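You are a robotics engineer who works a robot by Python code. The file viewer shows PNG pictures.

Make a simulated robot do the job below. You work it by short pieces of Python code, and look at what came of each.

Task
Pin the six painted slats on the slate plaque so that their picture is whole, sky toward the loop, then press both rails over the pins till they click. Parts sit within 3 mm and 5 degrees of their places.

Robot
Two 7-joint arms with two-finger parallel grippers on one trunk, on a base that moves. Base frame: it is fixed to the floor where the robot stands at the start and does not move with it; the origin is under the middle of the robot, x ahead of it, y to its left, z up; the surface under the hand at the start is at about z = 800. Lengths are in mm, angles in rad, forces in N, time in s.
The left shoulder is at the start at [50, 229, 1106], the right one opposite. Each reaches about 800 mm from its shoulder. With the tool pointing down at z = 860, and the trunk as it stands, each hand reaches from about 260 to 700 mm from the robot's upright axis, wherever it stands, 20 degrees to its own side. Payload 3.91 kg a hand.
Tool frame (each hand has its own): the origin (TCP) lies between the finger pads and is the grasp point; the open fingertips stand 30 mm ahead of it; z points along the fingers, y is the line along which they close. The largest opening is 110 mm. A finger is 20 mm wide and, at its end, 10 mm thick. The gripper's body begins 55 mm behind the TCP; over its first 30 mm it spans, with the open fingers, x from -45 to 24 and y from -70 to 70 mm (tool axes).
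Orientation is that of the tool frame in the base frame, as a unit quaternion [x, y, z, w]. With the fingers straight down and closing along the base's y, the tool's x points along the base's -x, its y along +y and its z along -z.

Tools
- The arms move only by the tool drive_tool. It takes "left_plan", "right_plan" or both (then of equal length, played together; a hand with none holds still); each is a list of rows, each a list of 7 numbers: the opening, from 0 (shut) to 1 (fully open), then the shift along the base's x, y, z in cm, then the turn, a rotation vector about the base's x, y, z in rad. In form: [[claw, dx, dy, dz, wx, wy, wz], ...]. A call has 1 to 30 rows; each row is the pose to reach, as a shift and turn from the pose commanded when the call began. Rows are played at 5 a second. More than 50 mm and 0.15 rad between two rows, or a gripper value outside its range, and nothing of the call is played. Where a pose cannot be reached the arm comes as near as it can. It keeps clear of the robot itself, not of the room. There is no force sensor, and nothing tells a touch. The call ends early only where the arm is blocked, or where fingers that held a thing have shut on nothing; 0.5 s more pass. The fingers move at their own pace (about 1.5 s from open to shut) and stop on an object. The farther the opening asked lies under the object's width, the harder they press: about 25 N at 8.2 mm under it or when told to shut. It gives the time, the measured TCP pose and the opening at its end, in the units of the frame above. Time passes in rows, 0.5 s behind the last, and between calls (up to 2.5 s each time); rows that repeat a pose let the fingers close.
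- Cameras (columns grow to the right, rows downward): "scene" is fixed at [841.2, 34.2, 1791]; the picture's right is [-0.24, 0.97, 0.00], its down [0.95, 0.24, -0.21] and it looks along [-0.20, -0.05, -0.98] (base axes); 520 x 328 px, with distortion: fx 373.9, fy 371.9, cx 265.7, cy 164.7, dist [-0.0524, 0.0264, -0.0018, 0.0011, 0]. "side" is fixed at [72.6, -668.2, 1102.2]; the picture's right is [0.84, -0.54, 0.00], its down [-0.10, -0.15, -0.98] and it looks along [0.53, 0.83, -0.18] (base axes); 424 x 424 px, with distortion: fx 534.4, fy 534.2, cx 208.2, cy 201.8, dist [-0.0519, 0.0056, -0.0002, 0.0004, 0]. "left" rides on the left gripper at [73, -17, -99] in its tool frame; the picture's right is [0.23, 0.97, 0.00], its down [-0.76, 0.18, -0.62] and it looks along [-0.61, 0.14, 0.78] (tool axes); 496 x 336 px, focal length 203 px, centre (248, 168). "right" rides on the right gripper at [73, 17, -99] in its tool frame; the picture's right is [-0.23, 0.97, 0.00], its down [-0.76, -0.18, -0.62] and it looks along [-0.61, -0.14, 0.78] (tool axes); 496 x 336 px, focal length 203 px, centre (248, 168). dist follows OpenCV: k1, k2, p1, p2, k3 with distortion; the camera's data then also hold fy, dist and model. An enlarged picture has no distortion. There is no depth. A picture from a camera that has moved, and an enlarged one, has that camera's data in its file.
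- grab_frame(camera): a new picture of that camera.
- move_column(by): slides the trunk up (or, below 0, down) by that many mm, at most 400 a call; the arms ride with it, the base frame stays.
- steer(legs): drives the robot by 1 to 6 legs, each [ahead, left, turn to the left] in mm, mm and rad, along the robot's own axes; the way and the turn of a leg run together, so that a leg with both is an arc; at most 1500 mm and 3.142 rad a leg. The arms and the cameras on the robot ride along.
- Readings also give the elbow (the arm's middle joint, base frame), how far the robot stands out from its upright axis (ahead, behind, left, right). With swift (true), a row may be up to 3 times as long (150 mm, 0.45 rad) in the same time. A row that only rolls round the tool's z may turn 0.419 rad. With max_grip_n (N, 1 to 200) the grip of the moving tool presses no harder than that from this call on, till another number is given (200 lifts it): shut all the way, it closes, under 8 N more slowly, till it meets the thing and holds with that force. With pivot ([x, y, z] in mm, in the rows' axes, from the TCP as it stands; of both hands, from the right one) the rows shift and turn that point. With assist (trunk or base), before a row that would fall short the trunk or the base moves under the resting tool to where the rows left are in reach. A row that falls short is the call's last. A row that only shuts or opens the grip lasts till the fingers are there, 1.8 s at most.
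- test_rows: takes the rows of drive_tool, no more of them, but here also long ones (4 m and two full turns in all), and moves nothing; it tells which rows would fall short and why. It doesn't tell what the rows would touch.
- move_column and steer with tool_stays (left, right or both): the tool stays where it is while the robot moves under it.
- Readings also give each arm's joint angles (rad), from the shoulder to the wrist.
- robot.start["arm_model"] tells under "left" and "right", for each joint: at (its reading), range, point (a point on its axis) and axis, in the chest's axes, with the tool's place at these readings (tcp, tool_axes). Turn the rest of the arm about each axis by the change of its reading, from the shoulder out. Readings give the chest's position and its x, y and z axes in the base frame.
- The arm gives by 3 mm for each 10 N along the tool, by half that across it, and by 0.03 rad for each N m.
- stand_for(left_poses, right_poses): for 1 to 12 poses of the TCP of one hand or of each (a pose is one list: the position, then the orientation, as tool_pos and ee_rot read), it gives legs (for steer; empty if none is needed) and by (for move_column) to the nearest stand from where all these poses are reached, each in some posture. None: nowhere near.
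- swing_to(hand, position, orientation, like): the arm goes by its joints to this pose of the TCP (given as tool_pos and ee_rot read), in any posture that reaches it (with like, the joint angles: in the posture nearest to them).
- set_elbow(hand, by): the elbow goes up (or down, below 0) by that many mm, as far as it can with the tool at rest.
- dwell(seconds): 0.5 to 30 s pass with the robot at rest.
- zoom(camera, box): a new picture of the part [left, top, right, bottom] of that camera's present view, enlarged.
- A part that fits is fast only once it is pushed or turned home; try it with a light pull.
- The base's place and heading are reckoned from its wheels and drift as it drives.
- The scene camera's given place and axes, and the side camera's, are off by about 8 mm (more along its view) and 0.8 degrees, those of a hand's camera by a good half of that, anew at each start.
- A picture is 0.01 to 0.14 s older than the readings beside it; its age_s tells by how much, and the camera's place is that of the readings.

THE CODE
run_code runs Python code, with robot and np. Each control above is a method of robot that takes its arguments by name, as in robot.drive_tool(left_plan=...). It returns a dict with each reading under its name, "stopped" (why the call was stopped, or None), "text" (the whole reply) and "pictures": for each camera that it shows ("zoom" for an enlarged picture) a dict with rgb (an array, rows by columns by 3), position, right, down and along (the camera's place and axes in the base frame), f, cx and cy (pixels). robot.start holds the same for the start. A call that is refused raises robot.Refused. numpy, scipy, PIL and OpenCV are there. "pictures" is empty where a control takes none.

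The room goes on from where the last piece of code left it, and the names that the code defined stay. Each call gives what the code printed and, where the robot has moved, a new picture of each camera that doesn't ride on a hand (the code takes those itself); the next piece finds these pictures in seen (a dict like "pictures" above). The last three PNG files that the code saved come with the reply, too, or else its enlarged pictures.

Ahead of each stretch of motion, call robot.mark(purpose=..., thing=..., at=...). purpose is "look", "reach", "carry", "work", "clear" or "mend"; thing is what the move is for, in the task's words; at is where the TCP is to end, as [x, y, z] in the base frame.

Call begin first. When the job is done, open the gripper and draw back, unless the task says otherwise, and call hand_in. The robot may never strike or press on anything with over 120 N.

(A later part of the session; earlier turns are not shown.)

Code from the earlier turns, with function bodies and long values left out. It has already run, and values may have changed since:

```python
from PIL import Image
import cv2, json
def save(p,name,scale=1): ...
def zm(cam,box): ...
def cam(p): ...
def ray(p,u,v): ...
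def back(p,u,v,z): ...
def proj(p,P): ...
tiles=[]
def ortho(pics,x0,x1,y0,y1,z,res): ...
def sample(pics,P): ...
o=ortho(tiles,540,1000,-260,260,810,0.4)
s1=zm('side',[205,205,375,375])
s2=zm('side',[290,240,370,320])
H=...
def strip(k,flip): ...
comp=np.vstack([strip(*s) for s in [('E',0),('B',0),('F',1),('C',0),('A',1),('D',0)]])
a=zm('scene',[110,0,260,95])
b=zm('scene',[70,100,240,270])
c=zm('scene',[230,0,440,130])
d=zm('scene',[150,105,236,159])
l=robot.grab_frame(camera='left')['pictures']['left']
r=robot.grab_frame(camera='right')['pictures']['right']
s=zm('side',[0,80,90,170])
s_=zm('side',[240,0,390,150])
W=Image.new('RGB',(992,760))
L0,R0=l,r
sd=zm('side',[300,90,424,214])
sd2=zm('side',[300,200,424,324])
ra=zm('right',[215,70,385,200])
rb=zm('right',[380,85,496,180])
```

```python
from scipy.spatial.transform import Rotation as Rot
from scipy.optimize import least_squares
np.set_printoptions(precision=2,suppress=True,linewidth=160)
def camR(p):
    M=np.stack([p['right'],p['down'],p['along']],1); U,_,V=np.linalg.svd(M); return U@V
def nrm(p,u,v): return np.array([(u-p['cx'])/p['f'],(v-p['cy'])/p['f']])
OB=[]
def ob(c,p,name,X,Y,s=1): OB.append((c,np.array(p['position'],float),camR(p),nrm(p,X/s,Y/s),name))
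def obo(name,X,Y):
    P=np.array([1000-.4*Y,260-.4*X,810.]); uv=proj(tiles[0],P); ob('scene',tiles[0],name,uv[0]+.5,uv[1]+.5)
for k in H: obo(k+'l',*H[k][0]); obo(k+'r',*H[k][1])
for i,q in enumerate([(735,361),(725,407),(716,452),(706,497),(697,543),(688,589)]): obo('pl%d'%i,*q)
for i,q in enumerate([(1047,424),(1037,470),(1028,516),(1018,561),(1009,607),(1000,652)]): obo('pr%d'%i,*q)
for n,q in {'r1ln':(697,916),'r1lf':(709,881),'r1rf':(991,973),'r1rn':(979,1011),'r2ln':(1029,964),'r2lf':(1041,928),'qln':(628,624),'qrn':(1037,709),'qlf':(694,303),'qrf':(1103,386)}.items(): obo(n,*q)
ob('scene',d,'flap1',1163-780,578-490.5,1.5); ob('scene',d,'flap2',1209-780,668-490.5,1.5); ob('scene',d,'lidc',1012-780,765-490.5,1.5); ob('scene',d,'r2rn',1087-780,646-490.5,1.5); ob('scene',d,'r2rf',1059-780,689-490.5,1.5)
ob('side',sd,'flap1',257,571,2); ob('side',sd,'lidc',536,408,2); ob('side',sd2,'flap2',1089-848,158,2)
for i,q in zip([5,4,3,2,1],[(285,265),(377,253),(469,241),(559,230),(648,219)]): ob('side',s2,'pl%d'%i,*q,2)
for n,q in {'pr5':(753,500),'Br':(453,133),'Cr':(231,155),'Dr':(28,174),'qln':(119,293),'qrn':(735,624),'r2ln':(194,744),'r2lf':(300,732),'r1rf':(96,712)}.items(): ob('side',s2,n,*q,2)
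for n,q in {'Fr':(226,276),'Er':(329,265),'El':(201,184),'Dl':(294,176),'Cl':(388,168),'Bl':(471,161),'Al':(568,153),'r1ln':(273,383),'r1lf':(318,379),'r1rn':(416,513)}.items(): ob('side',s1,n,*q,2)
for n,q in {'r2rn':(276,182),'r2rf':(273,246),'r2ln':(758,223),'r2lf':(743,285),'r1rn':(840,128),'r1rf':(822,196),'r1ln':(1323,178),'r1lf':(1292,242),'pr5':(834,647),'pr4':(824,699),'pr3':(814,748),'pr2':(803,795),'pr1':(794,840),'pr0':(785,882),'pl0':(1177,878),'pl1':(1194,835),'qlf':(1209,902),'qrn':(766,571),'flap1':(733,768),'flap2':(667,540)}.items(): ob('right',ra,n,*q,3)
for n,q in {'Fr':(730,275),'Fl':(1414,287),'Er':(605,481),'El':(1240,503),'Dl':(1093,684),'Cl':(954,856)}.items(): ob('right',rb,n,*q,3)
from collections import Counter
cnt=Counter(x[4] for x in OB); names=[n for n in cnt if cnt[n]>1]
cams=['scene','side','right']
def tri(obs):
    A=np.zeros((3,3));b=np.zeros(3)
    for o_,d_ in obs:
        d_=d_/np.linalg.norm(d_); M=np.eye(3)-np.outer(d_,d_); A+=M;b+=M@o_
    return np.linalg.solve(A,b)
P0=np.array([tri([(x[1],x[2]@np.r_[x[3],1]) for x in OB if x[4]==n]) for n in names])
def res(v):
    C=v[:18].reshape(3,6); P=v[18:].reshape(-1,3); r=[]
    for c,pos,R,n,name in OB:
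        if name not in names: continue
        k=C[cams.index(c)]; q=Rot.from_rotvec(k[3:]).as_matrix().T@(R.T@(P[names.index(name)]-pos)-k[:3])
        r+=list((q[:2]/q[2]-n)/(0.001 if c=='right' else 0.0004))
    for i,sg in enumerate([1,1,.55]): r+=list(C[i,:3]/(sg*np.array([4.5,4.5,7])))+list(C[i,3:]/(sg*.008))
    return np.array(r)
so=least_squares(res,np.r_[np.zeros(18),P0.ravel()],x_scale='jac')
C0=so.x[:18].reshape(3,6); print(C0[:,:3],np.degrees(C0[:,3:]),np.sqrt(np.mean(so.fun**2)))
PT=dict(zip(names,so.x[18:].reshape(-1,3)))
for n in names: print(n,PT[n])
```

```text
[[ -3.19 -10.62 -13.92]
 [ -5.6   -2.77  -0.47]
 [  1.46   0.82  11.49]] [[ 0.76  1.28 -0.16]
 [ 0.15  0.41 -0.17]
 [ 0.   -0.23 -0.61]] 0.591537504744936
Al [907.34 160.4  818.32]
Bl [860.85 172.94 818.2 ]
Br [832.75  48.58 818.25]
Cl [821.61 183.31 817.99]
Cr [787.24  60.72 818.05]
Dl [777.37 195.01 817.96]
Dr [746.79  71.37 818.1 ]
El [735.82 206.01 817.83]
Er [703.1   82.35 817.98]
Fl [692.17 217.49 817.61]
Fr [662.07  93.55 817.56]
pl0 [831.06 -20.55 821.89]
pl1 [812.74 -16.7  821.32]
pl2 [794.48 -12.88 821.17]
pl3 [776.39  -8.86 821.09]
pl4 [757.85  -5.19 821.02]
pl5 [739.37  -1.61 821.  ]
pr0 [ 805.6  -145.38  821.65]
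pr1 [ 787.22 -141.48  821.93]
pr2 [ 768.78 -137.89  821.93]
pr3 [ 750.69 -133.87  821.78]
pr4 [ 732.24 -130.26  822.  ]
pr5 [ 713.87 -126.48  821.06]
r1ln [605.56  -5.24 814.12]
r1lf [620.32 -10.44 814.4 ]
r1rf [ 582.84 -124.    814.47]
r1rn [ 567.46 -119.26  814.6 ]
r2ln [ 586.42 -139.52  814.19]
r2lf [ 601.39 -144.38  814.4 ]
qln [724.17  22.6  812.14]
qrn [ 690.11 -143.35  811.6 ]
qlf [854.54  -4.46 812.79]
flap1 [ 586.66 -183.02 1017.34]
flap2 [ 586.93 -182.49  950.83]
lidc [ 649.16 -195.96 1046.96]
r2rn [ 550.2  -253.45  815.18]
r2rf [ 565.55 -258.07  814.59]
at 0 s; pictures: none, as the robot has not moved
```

```python
AM=robot.start['arm_model']
def fk(q,side='left'):
    m=AM[side]; R=np.eye(3); t=np.zeros(3); pts=[]
    for i in range(7):
        p=np.array(m['point'][i]); ax=np.array(m['axis'][i]); ax=ax/np.linalg.norm(ax)
        pts.append(R@p+t)
        Ri=Rot.from_rotvec(ax*(q[i]-m['at'][i])).as_matrix()
        t=R@(p-Ri@p)+t; R=R@Ri
    return R@np.array(m['tcp'])+t, R@np.array(m['tool_axes']).T, np.array(pts)
def Rz(a): return Rot.from_rotvec([0,0,a]).as_matrix()
def toolR(yaw,tilt=0):
    # yaw (deg): heading of tool x; tilt (deg): tool x raised
    return Rz(np.radians(yaw))@Rot.from_rotvec([0,-np.radians(tilt),0]).as_matrix()@np.diag([1.,-1,-1])
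rg=np.array(AM['left']['range'])
def ik(P,R,base,zc,q0):
    Pc=Rz(-base[2])@(np.array(P)-[base[0],base[1],zc]); Rc=Rz(-base[2])@R
    def f(q):
        p,r,_=fk(q); return np.r_[p-Pc,200*Rot.from_matrix(r@Rc.T).as_rotvec(),0.3*(q-q0)[:6]]
    s=least_squares(f,np.clip(q0,rg[:,0]+.01,rg[:,1]-.01),bounds=(rg[:,0],rg[:,1])); return s.x,np.linalg.norm(s.fun[:6])
Rt=toolR(252.5,50); Rt2=toolR(348.6,50)
keys=[('E',[719,144,843],toolR(255),-.5),('top',[818,-83,843],toolR(258.6),-.5),('B',[847,110,843],toolR(257),-.5),('F',[677,155,843],toolR(256),-.5),('Fp',[782,-75,843],toolR(78.6),2.5),('C',[804,122,843],toolR(74),2.5),('Cp',[763,-71,843],toolR(78.6),2.5),('A',[889,99,843],toolR(73),2.5),('r1',[594,-65,835],toolR(252),-.3),('r1p',[785,-11,847],toolR(348.6),1),('r2',np.array([579,-189,815])-30*Rt[:,2],Rt,-.3),('r2p',np.array([750,-134,828])-30*Rt2[:,2],Rt2,1)]
print(robot.stand_for(left_poses=[list(map(float,k[1]))+list(Rot.from_matrix(k[2]).as_quat()) for k in keys])['text'])
for base,zc in [((250,-80,-.2),1206),((230,-100,0),1206),((260,-100,-.2),1256)]:
    print(base,zc)
    for n,P,R,j7 in keys:
        q0=np.array([1.4,.6,-1.1,1.5,-1.2,1.4,j7]); q,e=ik(P,R,base,zc,q0)
        print(n,q,round(e,1),(Rz(base[2])@fk(q)[2][3]+[base[0],base[1],zc]).round())
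    print('right hand',Rz(base[2])@[496,-223,5]+[base[0],base[1],zc],'elbow',Rz(base[2])@[296,-406,67]+[base[0],base[1],zc])
# lid top, table legs
dd=ray(sd,330,35); oo=sd['position']; n_=np.array([.204,.979,0]); print('lid top',oo+dd*((PT['lidc']-oo)@n_)/(dd@n_))
print('legs',back(R0,(965-744)/1.5,50/1.5,0),back(R0,(1320-744)/1.5,68/1.5,0),back(L0,75/1.5,97/1.5,0),back(L0,418/1.5,172/1.5,0))
print('edge',back(R0,0,42,803),back(R0,495,60,803))
print('purple',tri([(R0['position'],ray(R0,(880-744)/1.5,212/1.5)),(b['position'],ray(b,0,0))]))
```

```text
legs: [[300.0, -75.0, 0.0], [0.0, 0.0, -0.262]]
by: 0.0
(250, -80, -0.2) 1206
E [ 1.06  1.08 -1.48  1.79 -1.89  1.27 -0.88] 0.0 [ 538.  365. 1127.]
top [ 1.26  0.29 -1.6   1.04 -1.78  1.32 -0.79] 0.0 [ 640.  146. 1112.]
B [ 1.2   0.71 -1.51  1.16 -1.76  1.3  -1.13] 0.0 [ 608.  272. 1118.]
F [ 1.01  1.18 -1.49  1.95 -1.94  1.25 -0.8 ] 0.0 [ 513.  386. 1135.]
Fp [ 1.24  0.39 -1.6   1.27 -1.82  1.33  2.49] 0.0 [ 637.  177. 1109.]
C [ 1.16  0.85 -1.49  1.41 -1.81  1.3   2.07] 0.0 [ 586.  310. 1119.]
Cp [ 1.23  0.43 -1.61  1.37 -1.85  1.34  2.55] 0.0 [ 634.  190. 1108.]
A [ 1.24  0.55 -1.52  0.85 -1.71  1.29  1.79] 0.0 [ 629.  223. 1117.]
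r1 [ 1.13  0.55 -1.71  1.98 -2.07  1.4  -0.18] 0.0 [ 615.  229. 1086.]
r1p [ 1.22  0.57 -1.57  1.39 -1.84  1.34  0.85] 0.0 [ 624.  232. 1112.]
r2 [ 0.74  0.61 -1.37  1.79 -1.68  0.72 -0.83] 0.0 [ 554.  257. 1013.]
r2p [ 1.37  0.27 -2.16  1.8  -2.86  1.31  2.09] 0.0 [ 647.  142. 1135.]
right hand [ 691.81 -397.09 1211.  ] elbow [ 459.44 -536.71 1273.  ]
(230, -100, 0) 1206
E [ 1.17  0.77 -1.53  1.51 -1.85  1.32 -1.07] 0.0 [ 498.  331. 1114.]
top [ 1.27 -0.14 -1.61  0.45 -1.7   1.3  -1.16] 0.0 [ 570.   66. 1115.]
B [ 1.27  0.27 -1.55  0.62 -1.69  1.3  -1.44] 0.0 [ 570.  193. 1116.]
F [ 1.12  0.89 -1.52  1.69 -1.89  1.31 -0.98] 0.0 [ 470.  357. 1115.]
Fp [ 1.27  0.07 -1.63  0.88 -1.76  1.32  2.22] 0.0 [ 576.  129. 1112.]
C [ 1.24  0.49 -1.55  1.02 -1.75  1.31  1.84] 0.0 [ 548.  257. 1115.]
Cp [ 1.26  0.13 -1.64  1.03 -1.78  1.32  2.31] 0.0 [ 575.  150. 1110.]
A [ 1.28  0.02 -1.4   0.13 -1.78  1.25  1.39] 16.7 [ 578.  114. 1120.]
r1 [ 1.18  0.38 -1.72  1.8  -2.    1.38 -0.4 ] 0.0 [ 551.  226. 1090.]
r1p [ 1.27  0.25 -1.61  1.03 -1.77  1.33  0.61] 0.0 [ 571.  186. 1114.]
r2 [ 0.82  0.41 -1.39  1.58 -1.52  0.86 -1.05] 0.0 [ 496.  236. 1009.]
r2p [ 1.33  0.15 -2.08  1.62 -2.86  1.14  1.9 ] 0.0 [ 578.  158. 1123.]
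right hand [ 726. -323. 1211.] elbow [ 526. -506. 1273.]
(260, -100, -0.2) 1256
E [ 0.97  1.08 -1.52  1.72 -1.95  1.14 -0.92] 0.0 [ 539.  347. 1164.]
top [ 1.17  0.32 -1.62  1.03 -1.82  1.23 -0.81] 0.0 [ 641.  136. 1138.]
B [ 1.11  0.71 -1.52  1.1  -1.77  1.19 -1.18] 0.0 [ 610.  255. 1147.]
F [ 0.92  1.18 -1.54  1.87 -2.01  1.11 -0.83] 0.0 [ 516.  367. 1174.]
Fp [ 1.15  0.42 -1.63  1.25 -1.88  1.24  2.47] 0.0 [ 636.  167. 1136.]
C [ 1.07  0.85 -1.51  1.35 -1.83  1.18  2.03] 0.0 [ 586.  293. 1151.]
Cp [ 1.14  0.46 -1.63  1.35 -1.91  1.25  2.53] 0.0 [ 633.  180. 1135.]
A [ 1.15  0.54 -1.52  0.78 -1.71  1.2   1.73] 0.0 [ 630.  204. 1145.]
r1 [ 1.02  0.59 -1.75  1.94 -2.19  1.32 -0.21] 0.0 [ 608.  223. 1112.]
r1p [ 1.13  0.59 -1.59  1.36 -1.89  1.24  0.83] 0.0 [ 623.  220. 1140.]
r2 [ 0.65  0.63 -1.39  1.71 -1.63  0.65 -1.  ] 0.0 [ 546.  245. 1049.]
r2p [ 1.44  0.12 -2.47  1.73 -2.86  1.22  2.41] 0.0 [ 658.   78. 1200.]
right hand [ 701.81 -417.09 1261.  ] elbow [ 469.44 -556.71 1323.  ]
lid top [ 673.97 -201.13 1107.02]
legs [ 409.96 -716.39    0.  ] [734.41 442.9    0.  ] [ 707.83 -803.74    0.  ] [697.56 445.63  -0.  ]
edge [ 370.66 -630.84  803.  ] [596.78 212.78 803.  ]
purple [ 618.25 -782.8   691.71]
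at 0 s; pictures: scene, side
```

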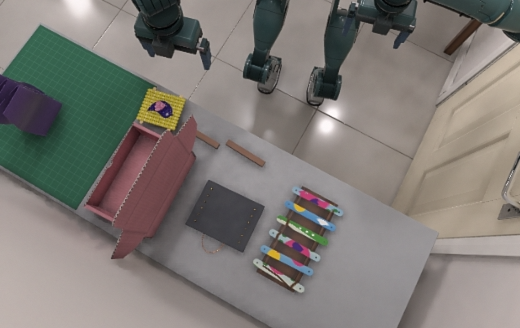

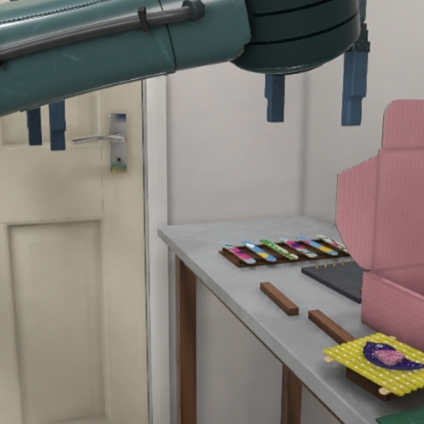

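```python
for base,zc in [((250,-80,-.2),1106),((240,-50,-.24),1106)]:
    print(base,zc)
    for n,P,R,j7 in keys:
        q0=np.array([1.5,.6,-1.2,1.5,-1.2,1.5,j7]); q,e=ik(P,R,base,zc,q0)
        print(n,q,round(e,1),(Rz(base[2])@fk(q)[2][3]+[base[0],base[1],zc]).round())
    print('right hand',Rz(base[2])@[496,-223,5]+[base[0],base[1],zc],'elbow',Rz(base[2])@[296,-406,67]+[base[0],base[1],zc])
fa=zm('left',[115,90,198,146]); fb=zm('left',[290,130,373,186])
save(fa,'a.png',3); save(fb,'b.png',3)
pp=zm('scene',[0,60,130,150]); pr=zm('right',[0,125,150,280])
W=Image.new('RGB',(1016,336)); W.paste(Image.fromarray(pp['rgb']),(0,0)); W.paste(Image.fromarray(pr['rgb']),(520,0)); W.resize((1524,504),Image.LANCZOS).save('c.png')
r=robot.grab_frame(camera='left'); print(r['text'], r.keys())
print({k:v for k,v in fa.items() if k!='rgb'})
```

```text
(250, -80, -0.2) 1106
E [ 1.28  1.16 -1.46  1.92 -1.73  1.46 -0.87] 0.0 [ 534.  378. 1068.]
top [ 1.44  0.36 -1.58  1.2  -1.67  1.47 -0.73] 0.0 [ 651.  165. 1066.]
B [ 1.39  0.79 -1.51  1.31 -1.68  1.47 -1.08] 0.0 [ 609.  291. 1065.]
F [ 1.25  1.27 -1.46  2.09 -1.75  1.45 -0.79] 0.0 [ 505.  398. 1074.]
Fp [ 1.42  0.45 -1.58  1.41 -1.69  1.48  2.54] 0.0 [ 647.  192. 1063.]
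C [ 1.36  0.93 -1.49  1.54 -1.7   1.47  2.11] 0.0 [ 585.  326. 1064.]
Cp [ 1.41  0.49 -1.58  1.51 -1.7   1.48  2.6 ] 0.0 [ 644.  204. 1062.]
A [ 1.42  0.64 -1.54  1.03 -1.65  1.46  1.87] 0.0 [ 631.  249. 1067.]
r1 [ 1.35  0.58 -1.63  2.13 -1.83  1.52 -0.12] 0.0 [ 633.  233. 1045.]
r1p [ 1.41  0.63 -1.55  1.52 -1.7   1.49  0.9 ] 0.0 [ 631.  246. 1063.]
r2 [ 0.94  0.68 -1.36  2.01 -1.67  0.81 -0.57] 0.0 [583. 269. 959.]
r2p [ 1.44  0.4  -1.91  2.   -2.73  1.45  1.86] 0.0 [ 649.  178. 1062.]
right hand [ 691.81 -397.09 1111.  ] elbow [ 459.44 -536.71 1173.  ]
(240, -50, -0.24) 1106
E [ 1.29  1.13 -1.47  1.92 -1.73  1.47 -0.8 ] 0.0 [ 549.  390. 1066.]
top [ 1.44  0.32 -1.59  1.12 -1.66  1.47 -0.72] 0.0 [ 651.  165. 1066.]
B [ 1.39  0.77 -1.52  1.29 -1.67  1.47 -1.04] 0.0 [ 617.  301. 1065.]
F [ 1.26  1.23 -1.47  2.09 -1.75  1.46 -0.72] 0.0 [ 524.  411. 1071.]
Fp [ 1.43  0.41 -1.58  1.34 -1.68  1.47  2.55] 0.0 [ 649.  193. 1064.]
C [ 1.36  0.9  -1.5   1.53 -1.7   1.48  2.16] 0.0 [ 596.  336. 1064.]
Cp [ 1.42  0.45 -1.58  1.44 -1.7   1.48  2.61] 0.0 [ 647.  205. 1063.]
A [ 1.42  0.62 -1.54  1.   -1.64  1.46  1.9 ] 0.0 [ 636.  257. 1067.]
r1 [ 1.36  0.53 -1.63  2.07 -1.81  1.51 -0.1 ] 0.0 [ 640.  231. 1046.]
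r1p [ 1.41  0.59 -1.55  1.47 -1.69  1.49  0.92] 0.0 [ 638.  250. 1064.]
r2 [ 0.95  0.63 -1.35  1.95 -1.69  0.81 -0.53] 0.0 [592. 270. 957.]
r2p [ 1.46  0.35 -1.92  1.93 -2.68  1.45  1.88] 0.0 [ 651.  176. 1068.]
right hand [ 668.78 -384.51 1111.  ] elbow [ 431.01 -514.72 1173.  ]
taken dict_keys(['stopped', 'text', 'taken', 'pictures'])
{'position': array([ 237.9,  148.4, 1163.6]), 'right': array([-0.23,  0.97, -0.  ]), 'down': array([0.76, 0.18, 0.62]), 'along': array([ 0.61,  0.14, -0.78]), 'f': 1214.5, 'cx': 794.8, 'cy': 466.8, 'age_s': 0.132}
at 0 s; pictures: a.png, b.png, c.png
```

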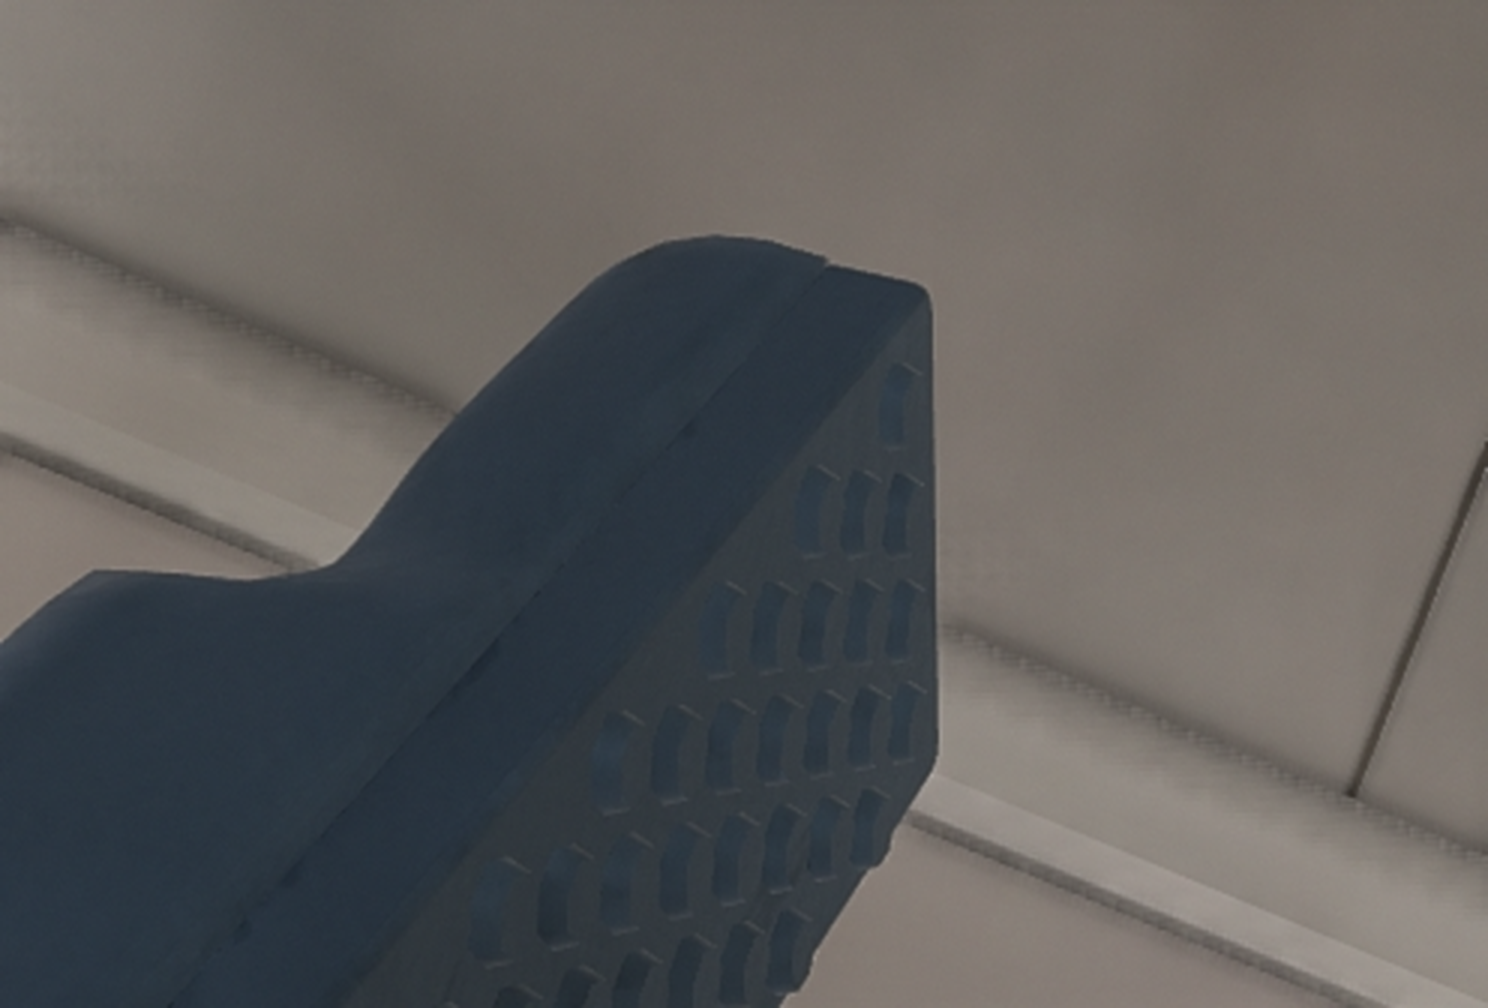

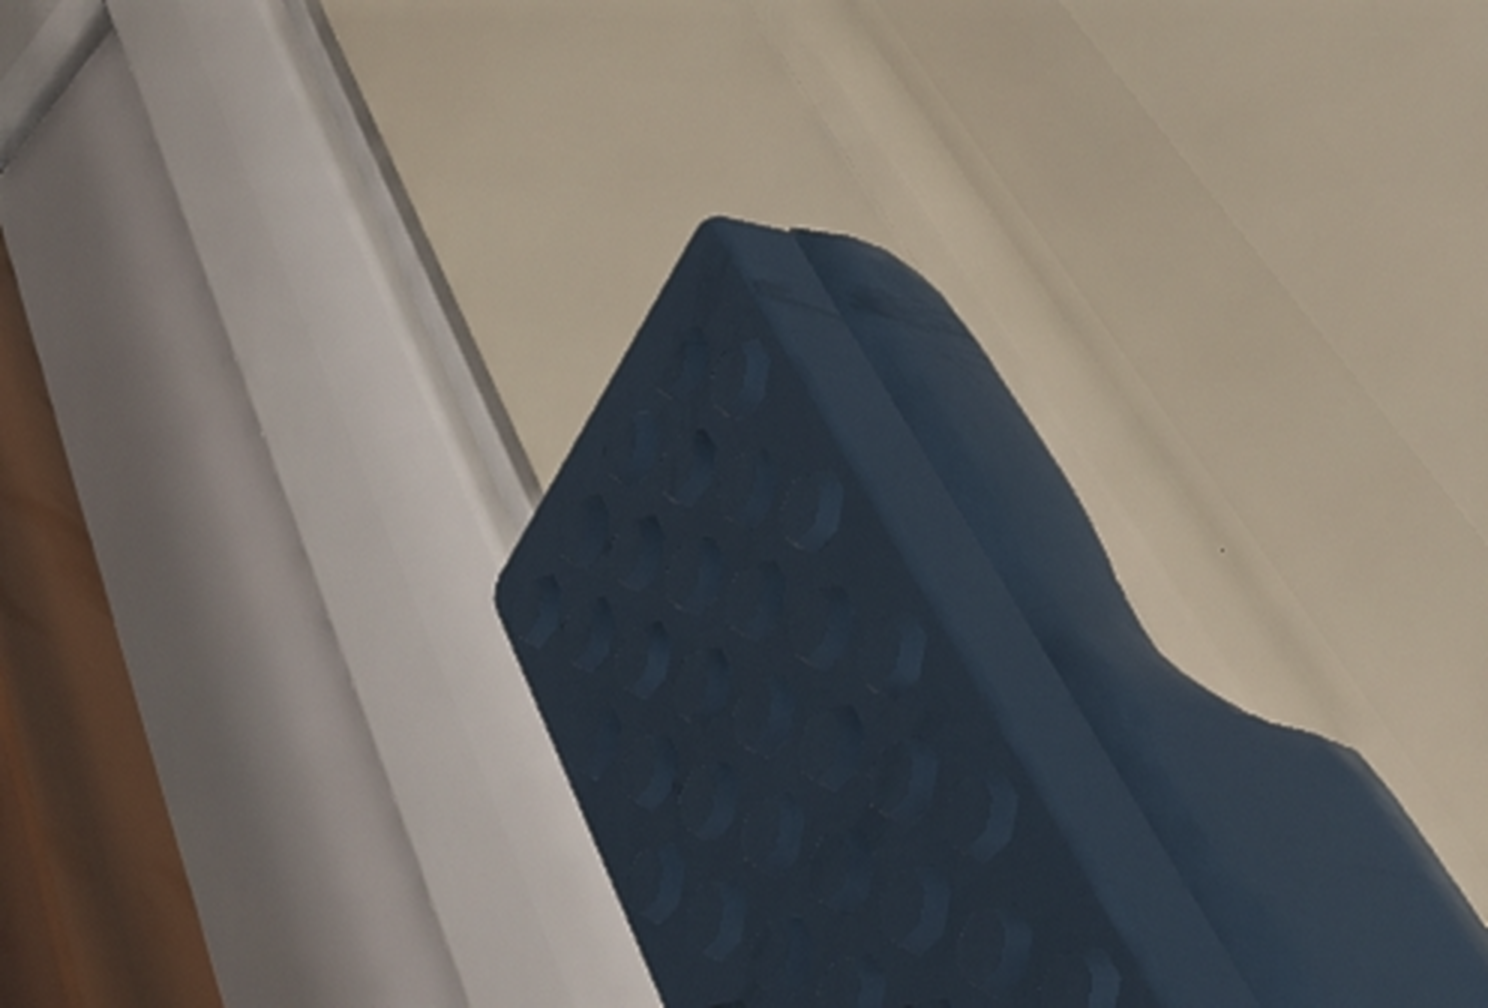

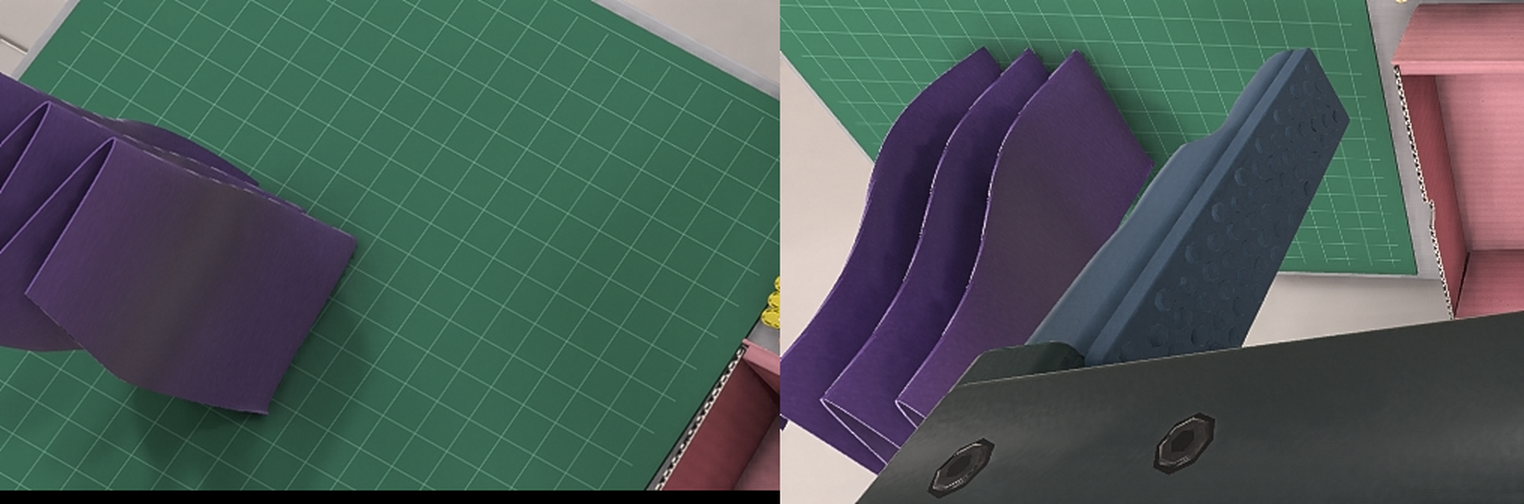

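```python
print('purple top',tri([(pp['position'],ray(pp,112/1.5,138/1.5)),(pr['position'],ray(pr,(897-780)/1.5,405/1.5))]))
st=robot.start
Rl=Rot.from_quat(st['left_ee_rot']).as_matrix(); Pl=np.array(st['left_tool_pos'])
np.set_printoptions(precision=4)
print(st['left_ee_rot'],st['left_joint angles'],Rl.T@(L0['position']-Pl),'\n',Rl.T@camR(L0))
for x,y,p in [(10,-55,fa),(-10,-55,fa),(10,55,fb),(-10,55,fb)]:
    print(proj(p,Pl+Rl@[x,y,30])*3)
np.set_printoptions(precision=2)
```

```text
purple top [ 638.3  -586.69 1037.64]
[-0.001, 1.0, -0.001, 0.0] [1.81, 0.846, -1.258, 2.22, -1.133, 1.852, -1.677] [ 72.7351 -17.5503 -97.8649] 
 [[ 0.2264 -0.761  -0.6079]
 [ 0.974   0.1764  0.142 ]
 [-0.0008 -0.6242  0.7812]]
[989.8998 338.3786]
[993.0219 810.3256]
[631.2835 209.9083]
[423.5887 591.3514]
at 0 s; pictures: none, as the robot has not moved
```

```python
robot.mark(purpose='reach',thing='painted slat with the cloud',at=[584,29,1066])
r=robot.steer(legs=[[250,-38,-0.215]]); print(r['text']); last=r
```

```text
time_s: 2.1
left_tool_pos: [570.6, 32.9, 1066.1]
left_ee_rot: [0.108, 0.994, -0.001, 0.0]
left_width: 110.0
left_joint angles: [1.81, 0.846, -1.257, 2.22, -1.133, 1.852, -1.677]
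left_elbow: [581.3, 320.9, 1162.8]
right_tool_pos: [667.6, -388.7, 1112.9]
right_ee_rot: [0.108, 0.994, 0.001, -0.001]
right_width: 110.0
right_joint angles: [1.81, 0.672, -1.299, 1.429, -1.429, 2.011, -2.327]
right_elbow: [435.4, -527.1, 1172.4]
trunk travel left (down, up): [-326.0, 177.0]
robot x, y, heading: [232.5, -61.7, -0.226]
stands out: [544.0, 295.0, 514.0, 477.0]
chest position: [230.8, -63.9, 1106.9]
chest axes: [[0.9765, -0.2154, -0.0002], [0.2154, 0.9765, 0.0001], [0.0001, -0.0001, 1.0]]
at 2 s; pictures: scene, side
```

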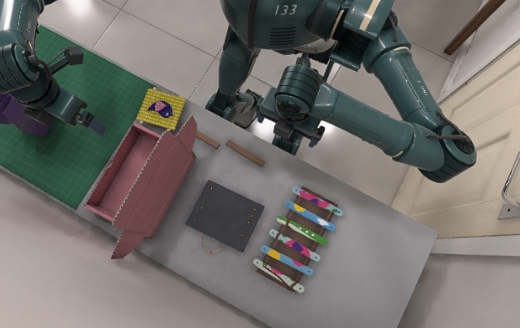

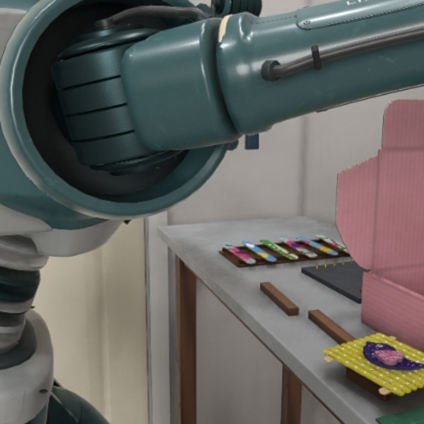

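```python
import time
t=time.time()
def gf(c): return robot.grab_frame(camera=c)['pictures'][c]
L1=gf('left'); R1=gf('right'); save(L1,'a.png',3); save(R1,'b.png',2)
g1=zm('scene',[240,40,350,160]); g2=zm('scene',[0,30,120,150])
Image.fromarray(np.hstack([g1['rgb'],g2['rgb']])).resize((1820,572),Image.LANCZOS).save('c.png')
print(time.time()-t)
Rl=Rot.from_quat(last['left_ee_rot']).as_matrix(); Pl=np.array(last['left_tool_pos'])
np.set_printoptions(precision=4)
print(Rl.T@(L1['position']-Pl),'\n',Rl.T@camR(L1))
np.set_printoptions(precision=2)
```

```text
4.071026563644409
[ 73.0998 -16.8893 -98.3824] 
 [[ 0.2275 -0.7618 -0.6066]
 [ 0.9738  0.1783  0.1412]
 [ 0.0006 -0.6228  0.7824]]
at 2 s; pictures: a.png, b.png, c.png
```

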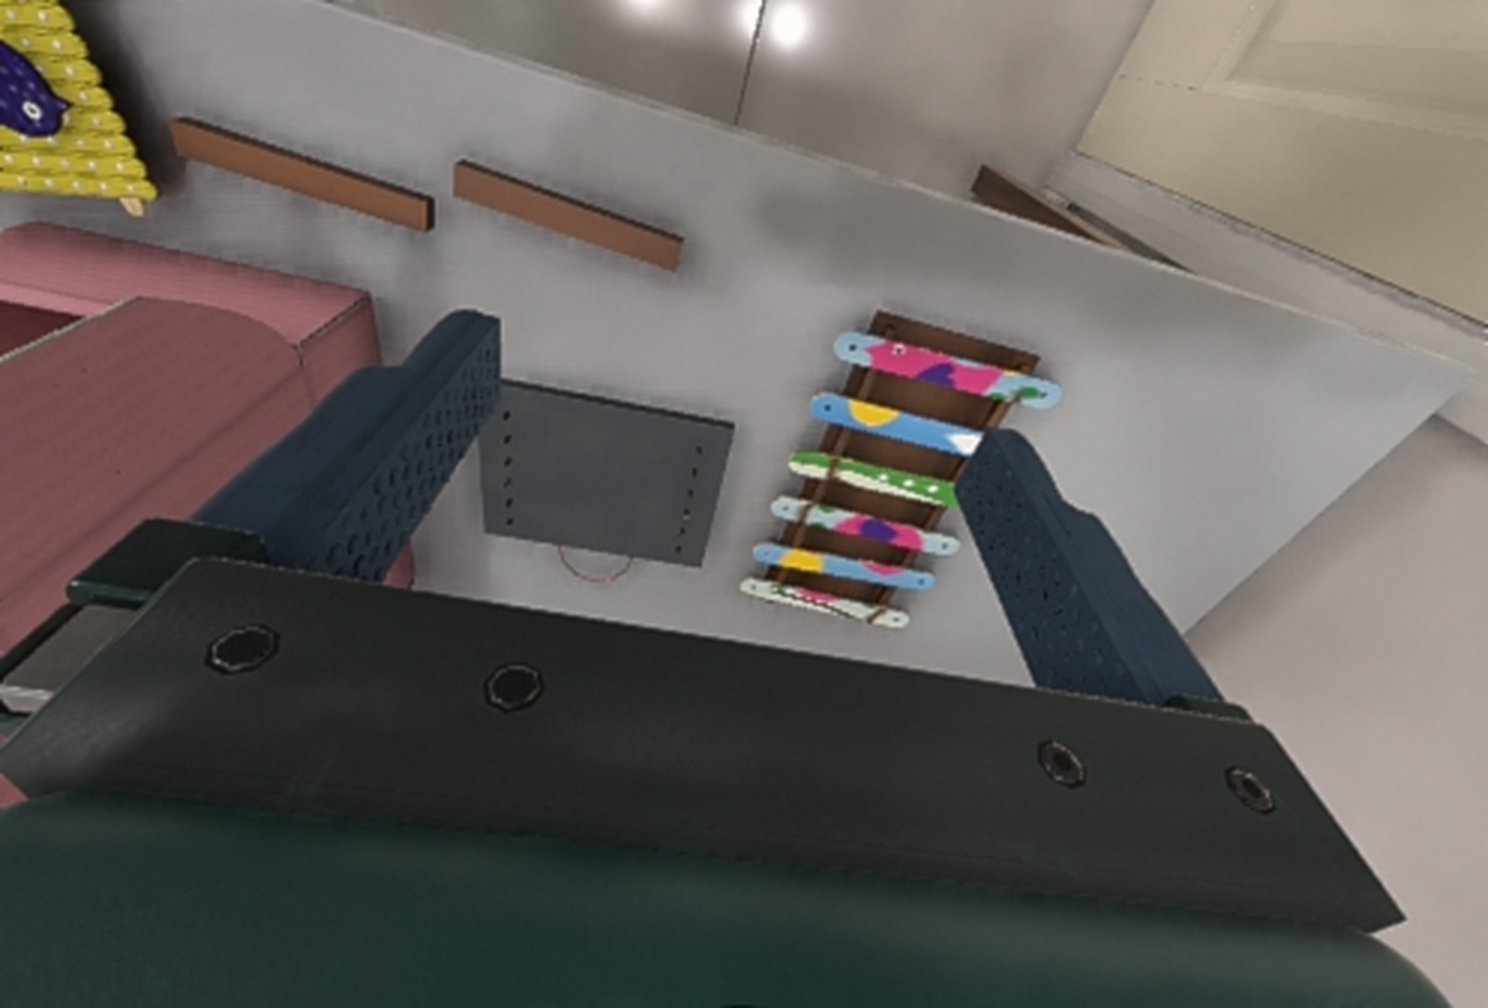

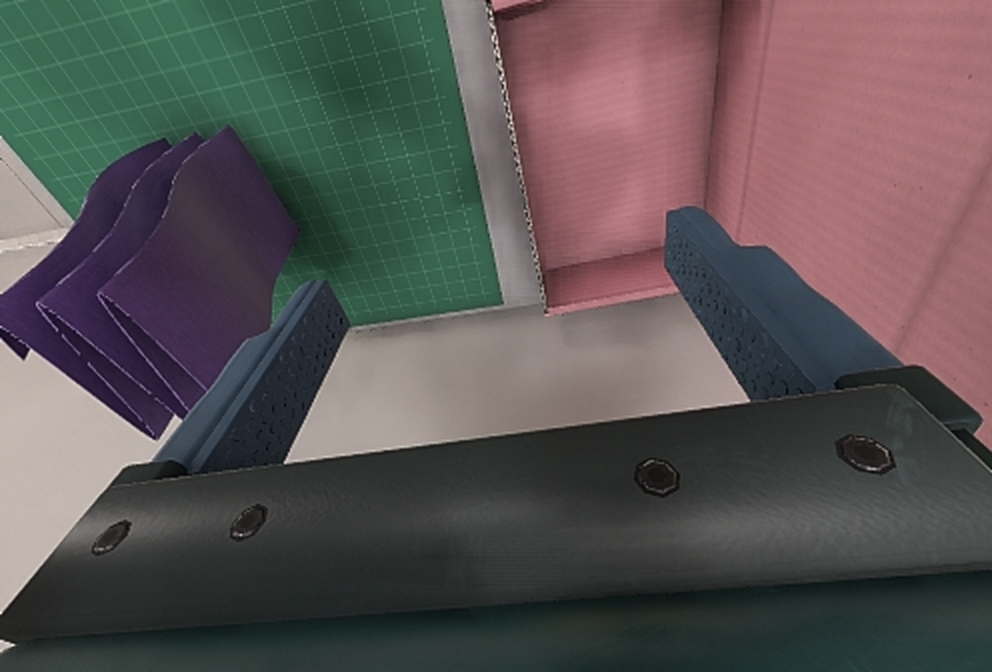

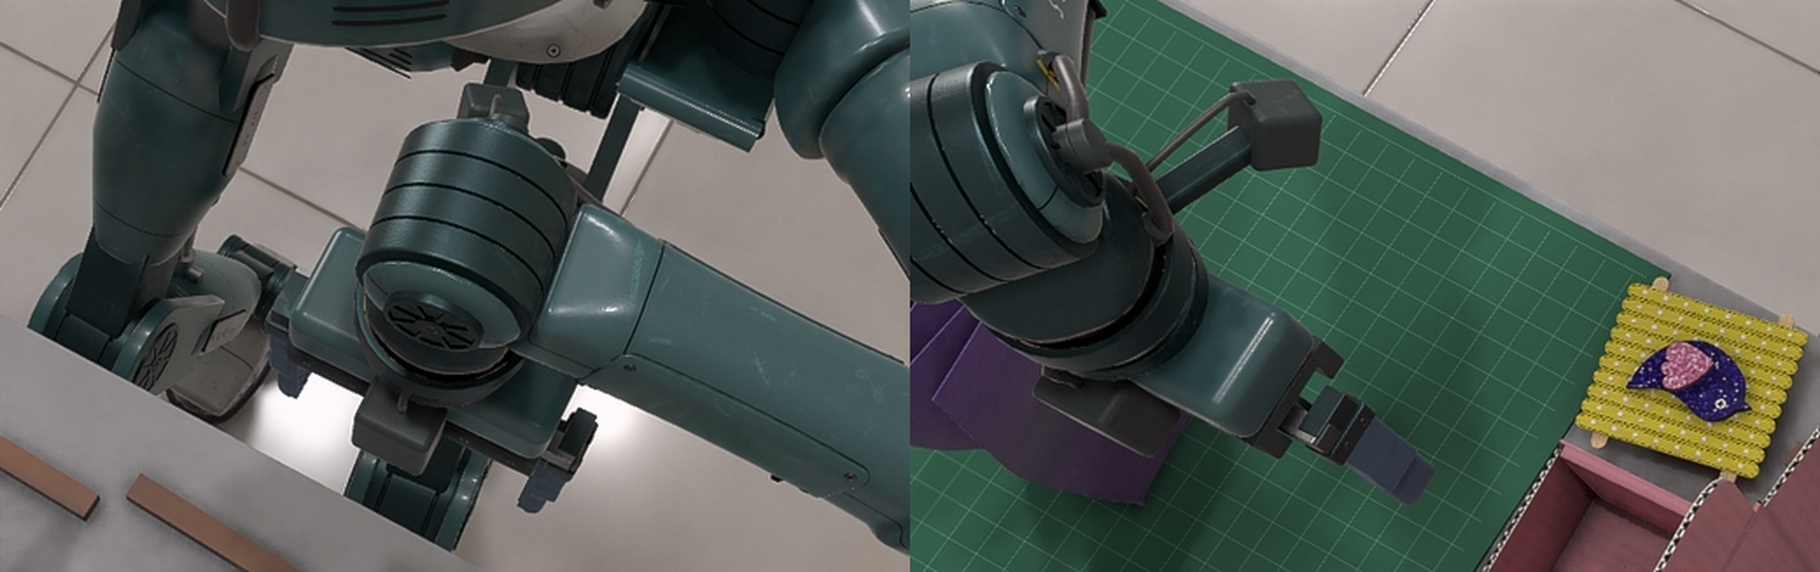

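```python
CAL={'scene':C0[0].copy(),'side':C0[1].copy(),'right':C0[2].copy(),'left':np.zeros(6)}
SZ={'left':(496,336),'right':(496,336),'scene':(520,328),'side':(424,424)}
def corr(p,c,dv=None):
    k=CAL[c]; R=camR(p); pos=np.array(p['position'],float)
    if dv is not None:
        pos=pos+R@(dv[:3]+TC-Rot.from_rotvec(dv[3:]).apply(TC)); R=R@Rot.from_rotvec(dv[3:]).as_matrix()
    pos=pos+R@k[:3]; R=R@Rot.from_rotvec(k[3:]).as_matrix()
    return dict(rgb=p['rgb'],position=pos,right=R[:,0],down=R[:,1],along=R[:,2],f=p['f'],cx=p['cx'],cy=p['cy'])
U_,_,V_=np.linalg.svd(np.array([[.227,-.7614,-.6072],[.9739,.1774,.1416],[0,-.6235,.7818]])); RTC=U_@V_; PTC=np.array([73,-17,-98.6])
TC=-RTC.T@PTC
def samp(p,P):
    uv=(proj(p,P)-.5).astype(np.float32)
    return cv2.remap(np.asarray(p['rgb']).astype(np.float32),uv[...,0],uv[...,1],cv2.INTER_CUBIC)
def full_uv(c,full,P):
    q=corr(full,c); x=camR(q).T@(np.array(P)-q['position']); x=x[:2]/x[2]
    if c=='scene': r2=x@x; x=x*(1-.0524*r2+.0264*r2*r2); return x*[373.9,371.9]+[265.7,164.7]
    if c=='side': r2=x@x; x=x*(1-.0519*r2+.0056*r2*r2); return x*[534.4,534.2]+[208.2,201.8]
    return x*full['f']+[248,168]
def zat(c,uv,k=6):
    W,Hh=SZ[c]; w=int(np.ceil(W/k)); h=int(round(w*Hh/W))
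    x=int(np.clip(uv[0]-w/2,0,W-w)); y=int(np.clip(uv[1]-h/2,0,Hh-h)); return zm(c,[x,y,x+w,y+h])
class View:
    def __init__(s,c,pics=None):
        s.c=c; s.full=gf(c); s.pics=list(pics or []); s.dv=None; s.read=last; s.live=last['time_s']
    def pic(s,P,m=7):
        for p in s.pics:
            uv=proj(corr(p,s.c,s.dv),np.array(P)+np.array([[m,0,0],[-m,0,0],[0,m,0],[0,-m,0]])); Hh,W=p['rgb'].shape[:2]
            if (uv>2).all() and (uv<[W-2,Hh-2]).all(): return p
        uv=full_uv(s.c,s.full,P)
        if not((uv>2).all() and (uv<np.array(SZ[s.c])-2).all()): return None
        if s.live!=last['time_s']: return s.pic(P,m-3) if m>3 else None
        s.pics.append(zat(s.c,uv)); return s.pics[-1]
def findhole(v,P,sr=5,rad=2.25):
    p=v.pic(P,sr+3)
    if p is None: return None
    q=corr(p,v.c,v.dv); g=np.arange(-(sr+3.5),sr+3.5+.01,.1); X,Y=np.meshgrid(-g,-g,indexing='ij')
    im=samp(q,np.array(P)+np.stack([X,Y,0*X],-1)); bl=cv2.GaussianBlur(im,(0,0),1.5)
    gx=cv2.Sobel(bl,-1,1,0)/8; gy=cv2.Sobel(bl,-1,0,1)/8
    kk=np.arange(-30,31)*.1; KX,KY=np.meshgrid(kk,kk); KR=np.hypot(KX,KY)+1e-9; w=np.exp(-((KR-rad)/.2)**2); w/=w.sum()
    sc=cv2.filter2D(gx.sum(2),-1,(w*KX/KR).astype(np.float32))+cv2.filter2D(gy.sum(2),-1,(w*KY/KR).astype(np.float32))
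    sc[np.hypot(X,Y)>sr]=-9; iy,ix=np.unravel_index(sc.argmax(),sc.shape); c=np.array([ix,iy],float)
    th=np.linspace(0,2*np.pi,60,endpoint=False); rr=np.arange(rad*10-6,rad*10+6.1,.25)
    for it in range(2):
        mx=(c[0]+np.cos(th)[:,None]*rr).astype(np.float32); my=(c[1]+np.sin(th)[:,None]*rr).astype(np.float32)
        G=np.linalg.norm(cv2.remap(gx,mx,my,cv2.INTER_CUBIC)*np.cos(th)[:,None,None]+cv2.remap(gy,mx,my,cv2.INTER_CUBIC)*np.sin(th)[:,None,None],axis=2)
        e=rr[G.argmax(1)]; E=c+np.stack([np.cos(th),np.sin(th)],1)*e[:,None]
        s=least_squares(lambda x:np.linalg.norm(E-x[:2],axis=1)-x[2],np.r_[c,rad*10],loss='cauchy',f_scale=.7); c=s.x[:2]
    Q=np.array(P)+[-(g[0]+c[1]*.1),-(g[0]+c[0]*.1),0]; uv=proj(q,Q)
    vis=np.clip(im,0,255).astype(np.uint8).copy(); cv2.circle(vis,(int(c[0]*16),int(c[1]*16)),int(s.x[2]*16),(255,0,0),1,cv2.LINE_AA,4)
    return dict(Q=Q,n=nrm(p,*uv),r=s.x[2]/10,err=np.median(abs(s.fun))/10,sc=sc.max(),vis=cv2.resize(vis,(200,200)))
def sheet(ims,name,nc=6):
    ims=list(ims)
    while len(ims)%nc: ims.append(np.zeros_like(ims[0]))
    Image.fromarray(np.vstack([np.hstack(ims[i:i+nc]) for i in range(0,len(ims),nc)])).save(name)
def holes(v,ns,sr=5,name='a.png'):
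    out={};ims=[]
    for n in ns:
        h=findhole(v,PT[n],sr)
        if h is None: continue
        out[n]=h; cv2.putText(h['vis'],n,(3,15),0,.5,(255,255,0),1); ims.append(h['vis']); print(n,h['Q']-PT[n],'r %.2f err %.3f sc %.1f'%(h['r'],h['err'],h['sc']))
    sheet(ims,name); return out
x=[x for x in OB if x[4]=='Ar'][0]; q=corr(tiles[0],'scene'); PT['Ar']=back(q,q['cx']+x[3][0]*q['f'],q['cy']+x[3][1]*q['f'],818.2)
HN=[k+e for k in 'ABCDEF' for e in 'lr']
VS=View('scene',tiles); hs=holes(VS,HN,3,'a.png')
V1=View('left'); h1=holes(V1,HN,12,'b.png')
VD=View('side'); hd=holes(VD,HN,5,'c.png')
for n in ['pl0','pl5','pr0','pr5','r1ln','r1rn','r2ln','r2rn','r2rf']: V1.pic(PT[n],15)
```

```text
Al [0.2  0.25 0.  ] r 2.25 err 0.018 sc 52.7
Ar [0.17 0.22 0.  ] r 2.26 err 0.014 sc 55.0
Bl [0.09 0.11 0.  ] r 2.27 err 0.024 sc 37.9
Br [0.03 0.1  0.  ] r 2.24 err 0.017 sc 36.1
Cl [0.18 0.18 0.  ] r 2.25 err 0.020 sc 50.4
Cr [-0.08 -0.01  0.  ] r 2.24 err 0.013 sc 48.0
Dl [-0.31  0.17  0.  ] r 2.27 err 0.032 sc 18.7
Dr [0.08 0.   0.  ] r 2.27 err 0.025 sc 33.5
El [-0.04  0.17  0.  ] r 2.26 err 0.019 sc 34.1
Er [0.27 0.31 0.  ] r 2.24 err 0.017 sc 32.9
Fl [-0.02  0.09  0.  ] r 2.25 err 0.019 sc 45.0
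Fr [-0.15  0.05  0.  ] r 2.26 err 0.031 sc 41.6
Al [-10.61   5.94   0.  ] r 1.99 err 0.235 sc 6.6
Ar [-0.03 10.68  0.  ] r 1.82 err 0.137 sc 10.5
Bl [-9.95  6.15  0.  ] r 1.73 err 0.075 sc 5.4
Br [0.02 9.3  0.  ] r 2.29 err 0.137 sc 8.2
Cl [-11.44   6.4    0.  ] r 2.21 err 0.020 sc 7.0
Cr [0.56 9.2  0.  ] r 2.43 err 0.216 sc 10.2
Dl [2.6  4.12 0.  ] r 2.31 err 0.239 sc 8.7
Dr [0.46 9.17 0.  ] r 2.36 err 0.203 sc 12.2
El [  1.46 -10.61   0.  ] r 1.94 err 0.207 sc 0.9
Er [0.63 9.53 0.  ] r 2.20 err 0.215 sc 7.6
Fl [-8.12 -7.85  0.  ] r 2.27 err 0.361 sc 10.7
Fr [0.08 9.07 0.  ] r 1.95 err 0.152 sc 12.3
Al [0.03 0.23 0.  ] r 2.24 err 0.063 sc 20.6
Ar [-2.57  3.52  0.  ] r 2.05 err 0.150 sc 7.5
Bl [0.01 0.25 0.  ] r 2.29 err 0.143 sc 14.8
Br [-0.51 -0.38  0.  ] r 2.22 err 0.078 sc 18.0
Cl [0.26 0.45 0.  ] r 2.22 err 0.077 sc 21.5
Cr [-0.35 -0.32  0.  ] r 2.29 err 0.053 sc 25.6
Dl [-0.27  0.2   0.  ] r 2.24 err 0.117 sc 6.5
Dr [-0.5  -0.57  0.  ] r 2.33 err 0.086 sc 16.1
El [0.3  0.85 0.  ] r 2.25 err 0.098 sc 15.9
Er [-0.1   0.05  0.  ] r 2.23 err 0.086 sc 16.6
Fl [0.76 1.36 0.  ] r 2.20 err 0.078 sc 17.7
Fr [0.25 0.64 0.  ] r 2.23 err 0.040 sc 21.4
at 2 s; pictures: a.png, b.png, c.png
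```

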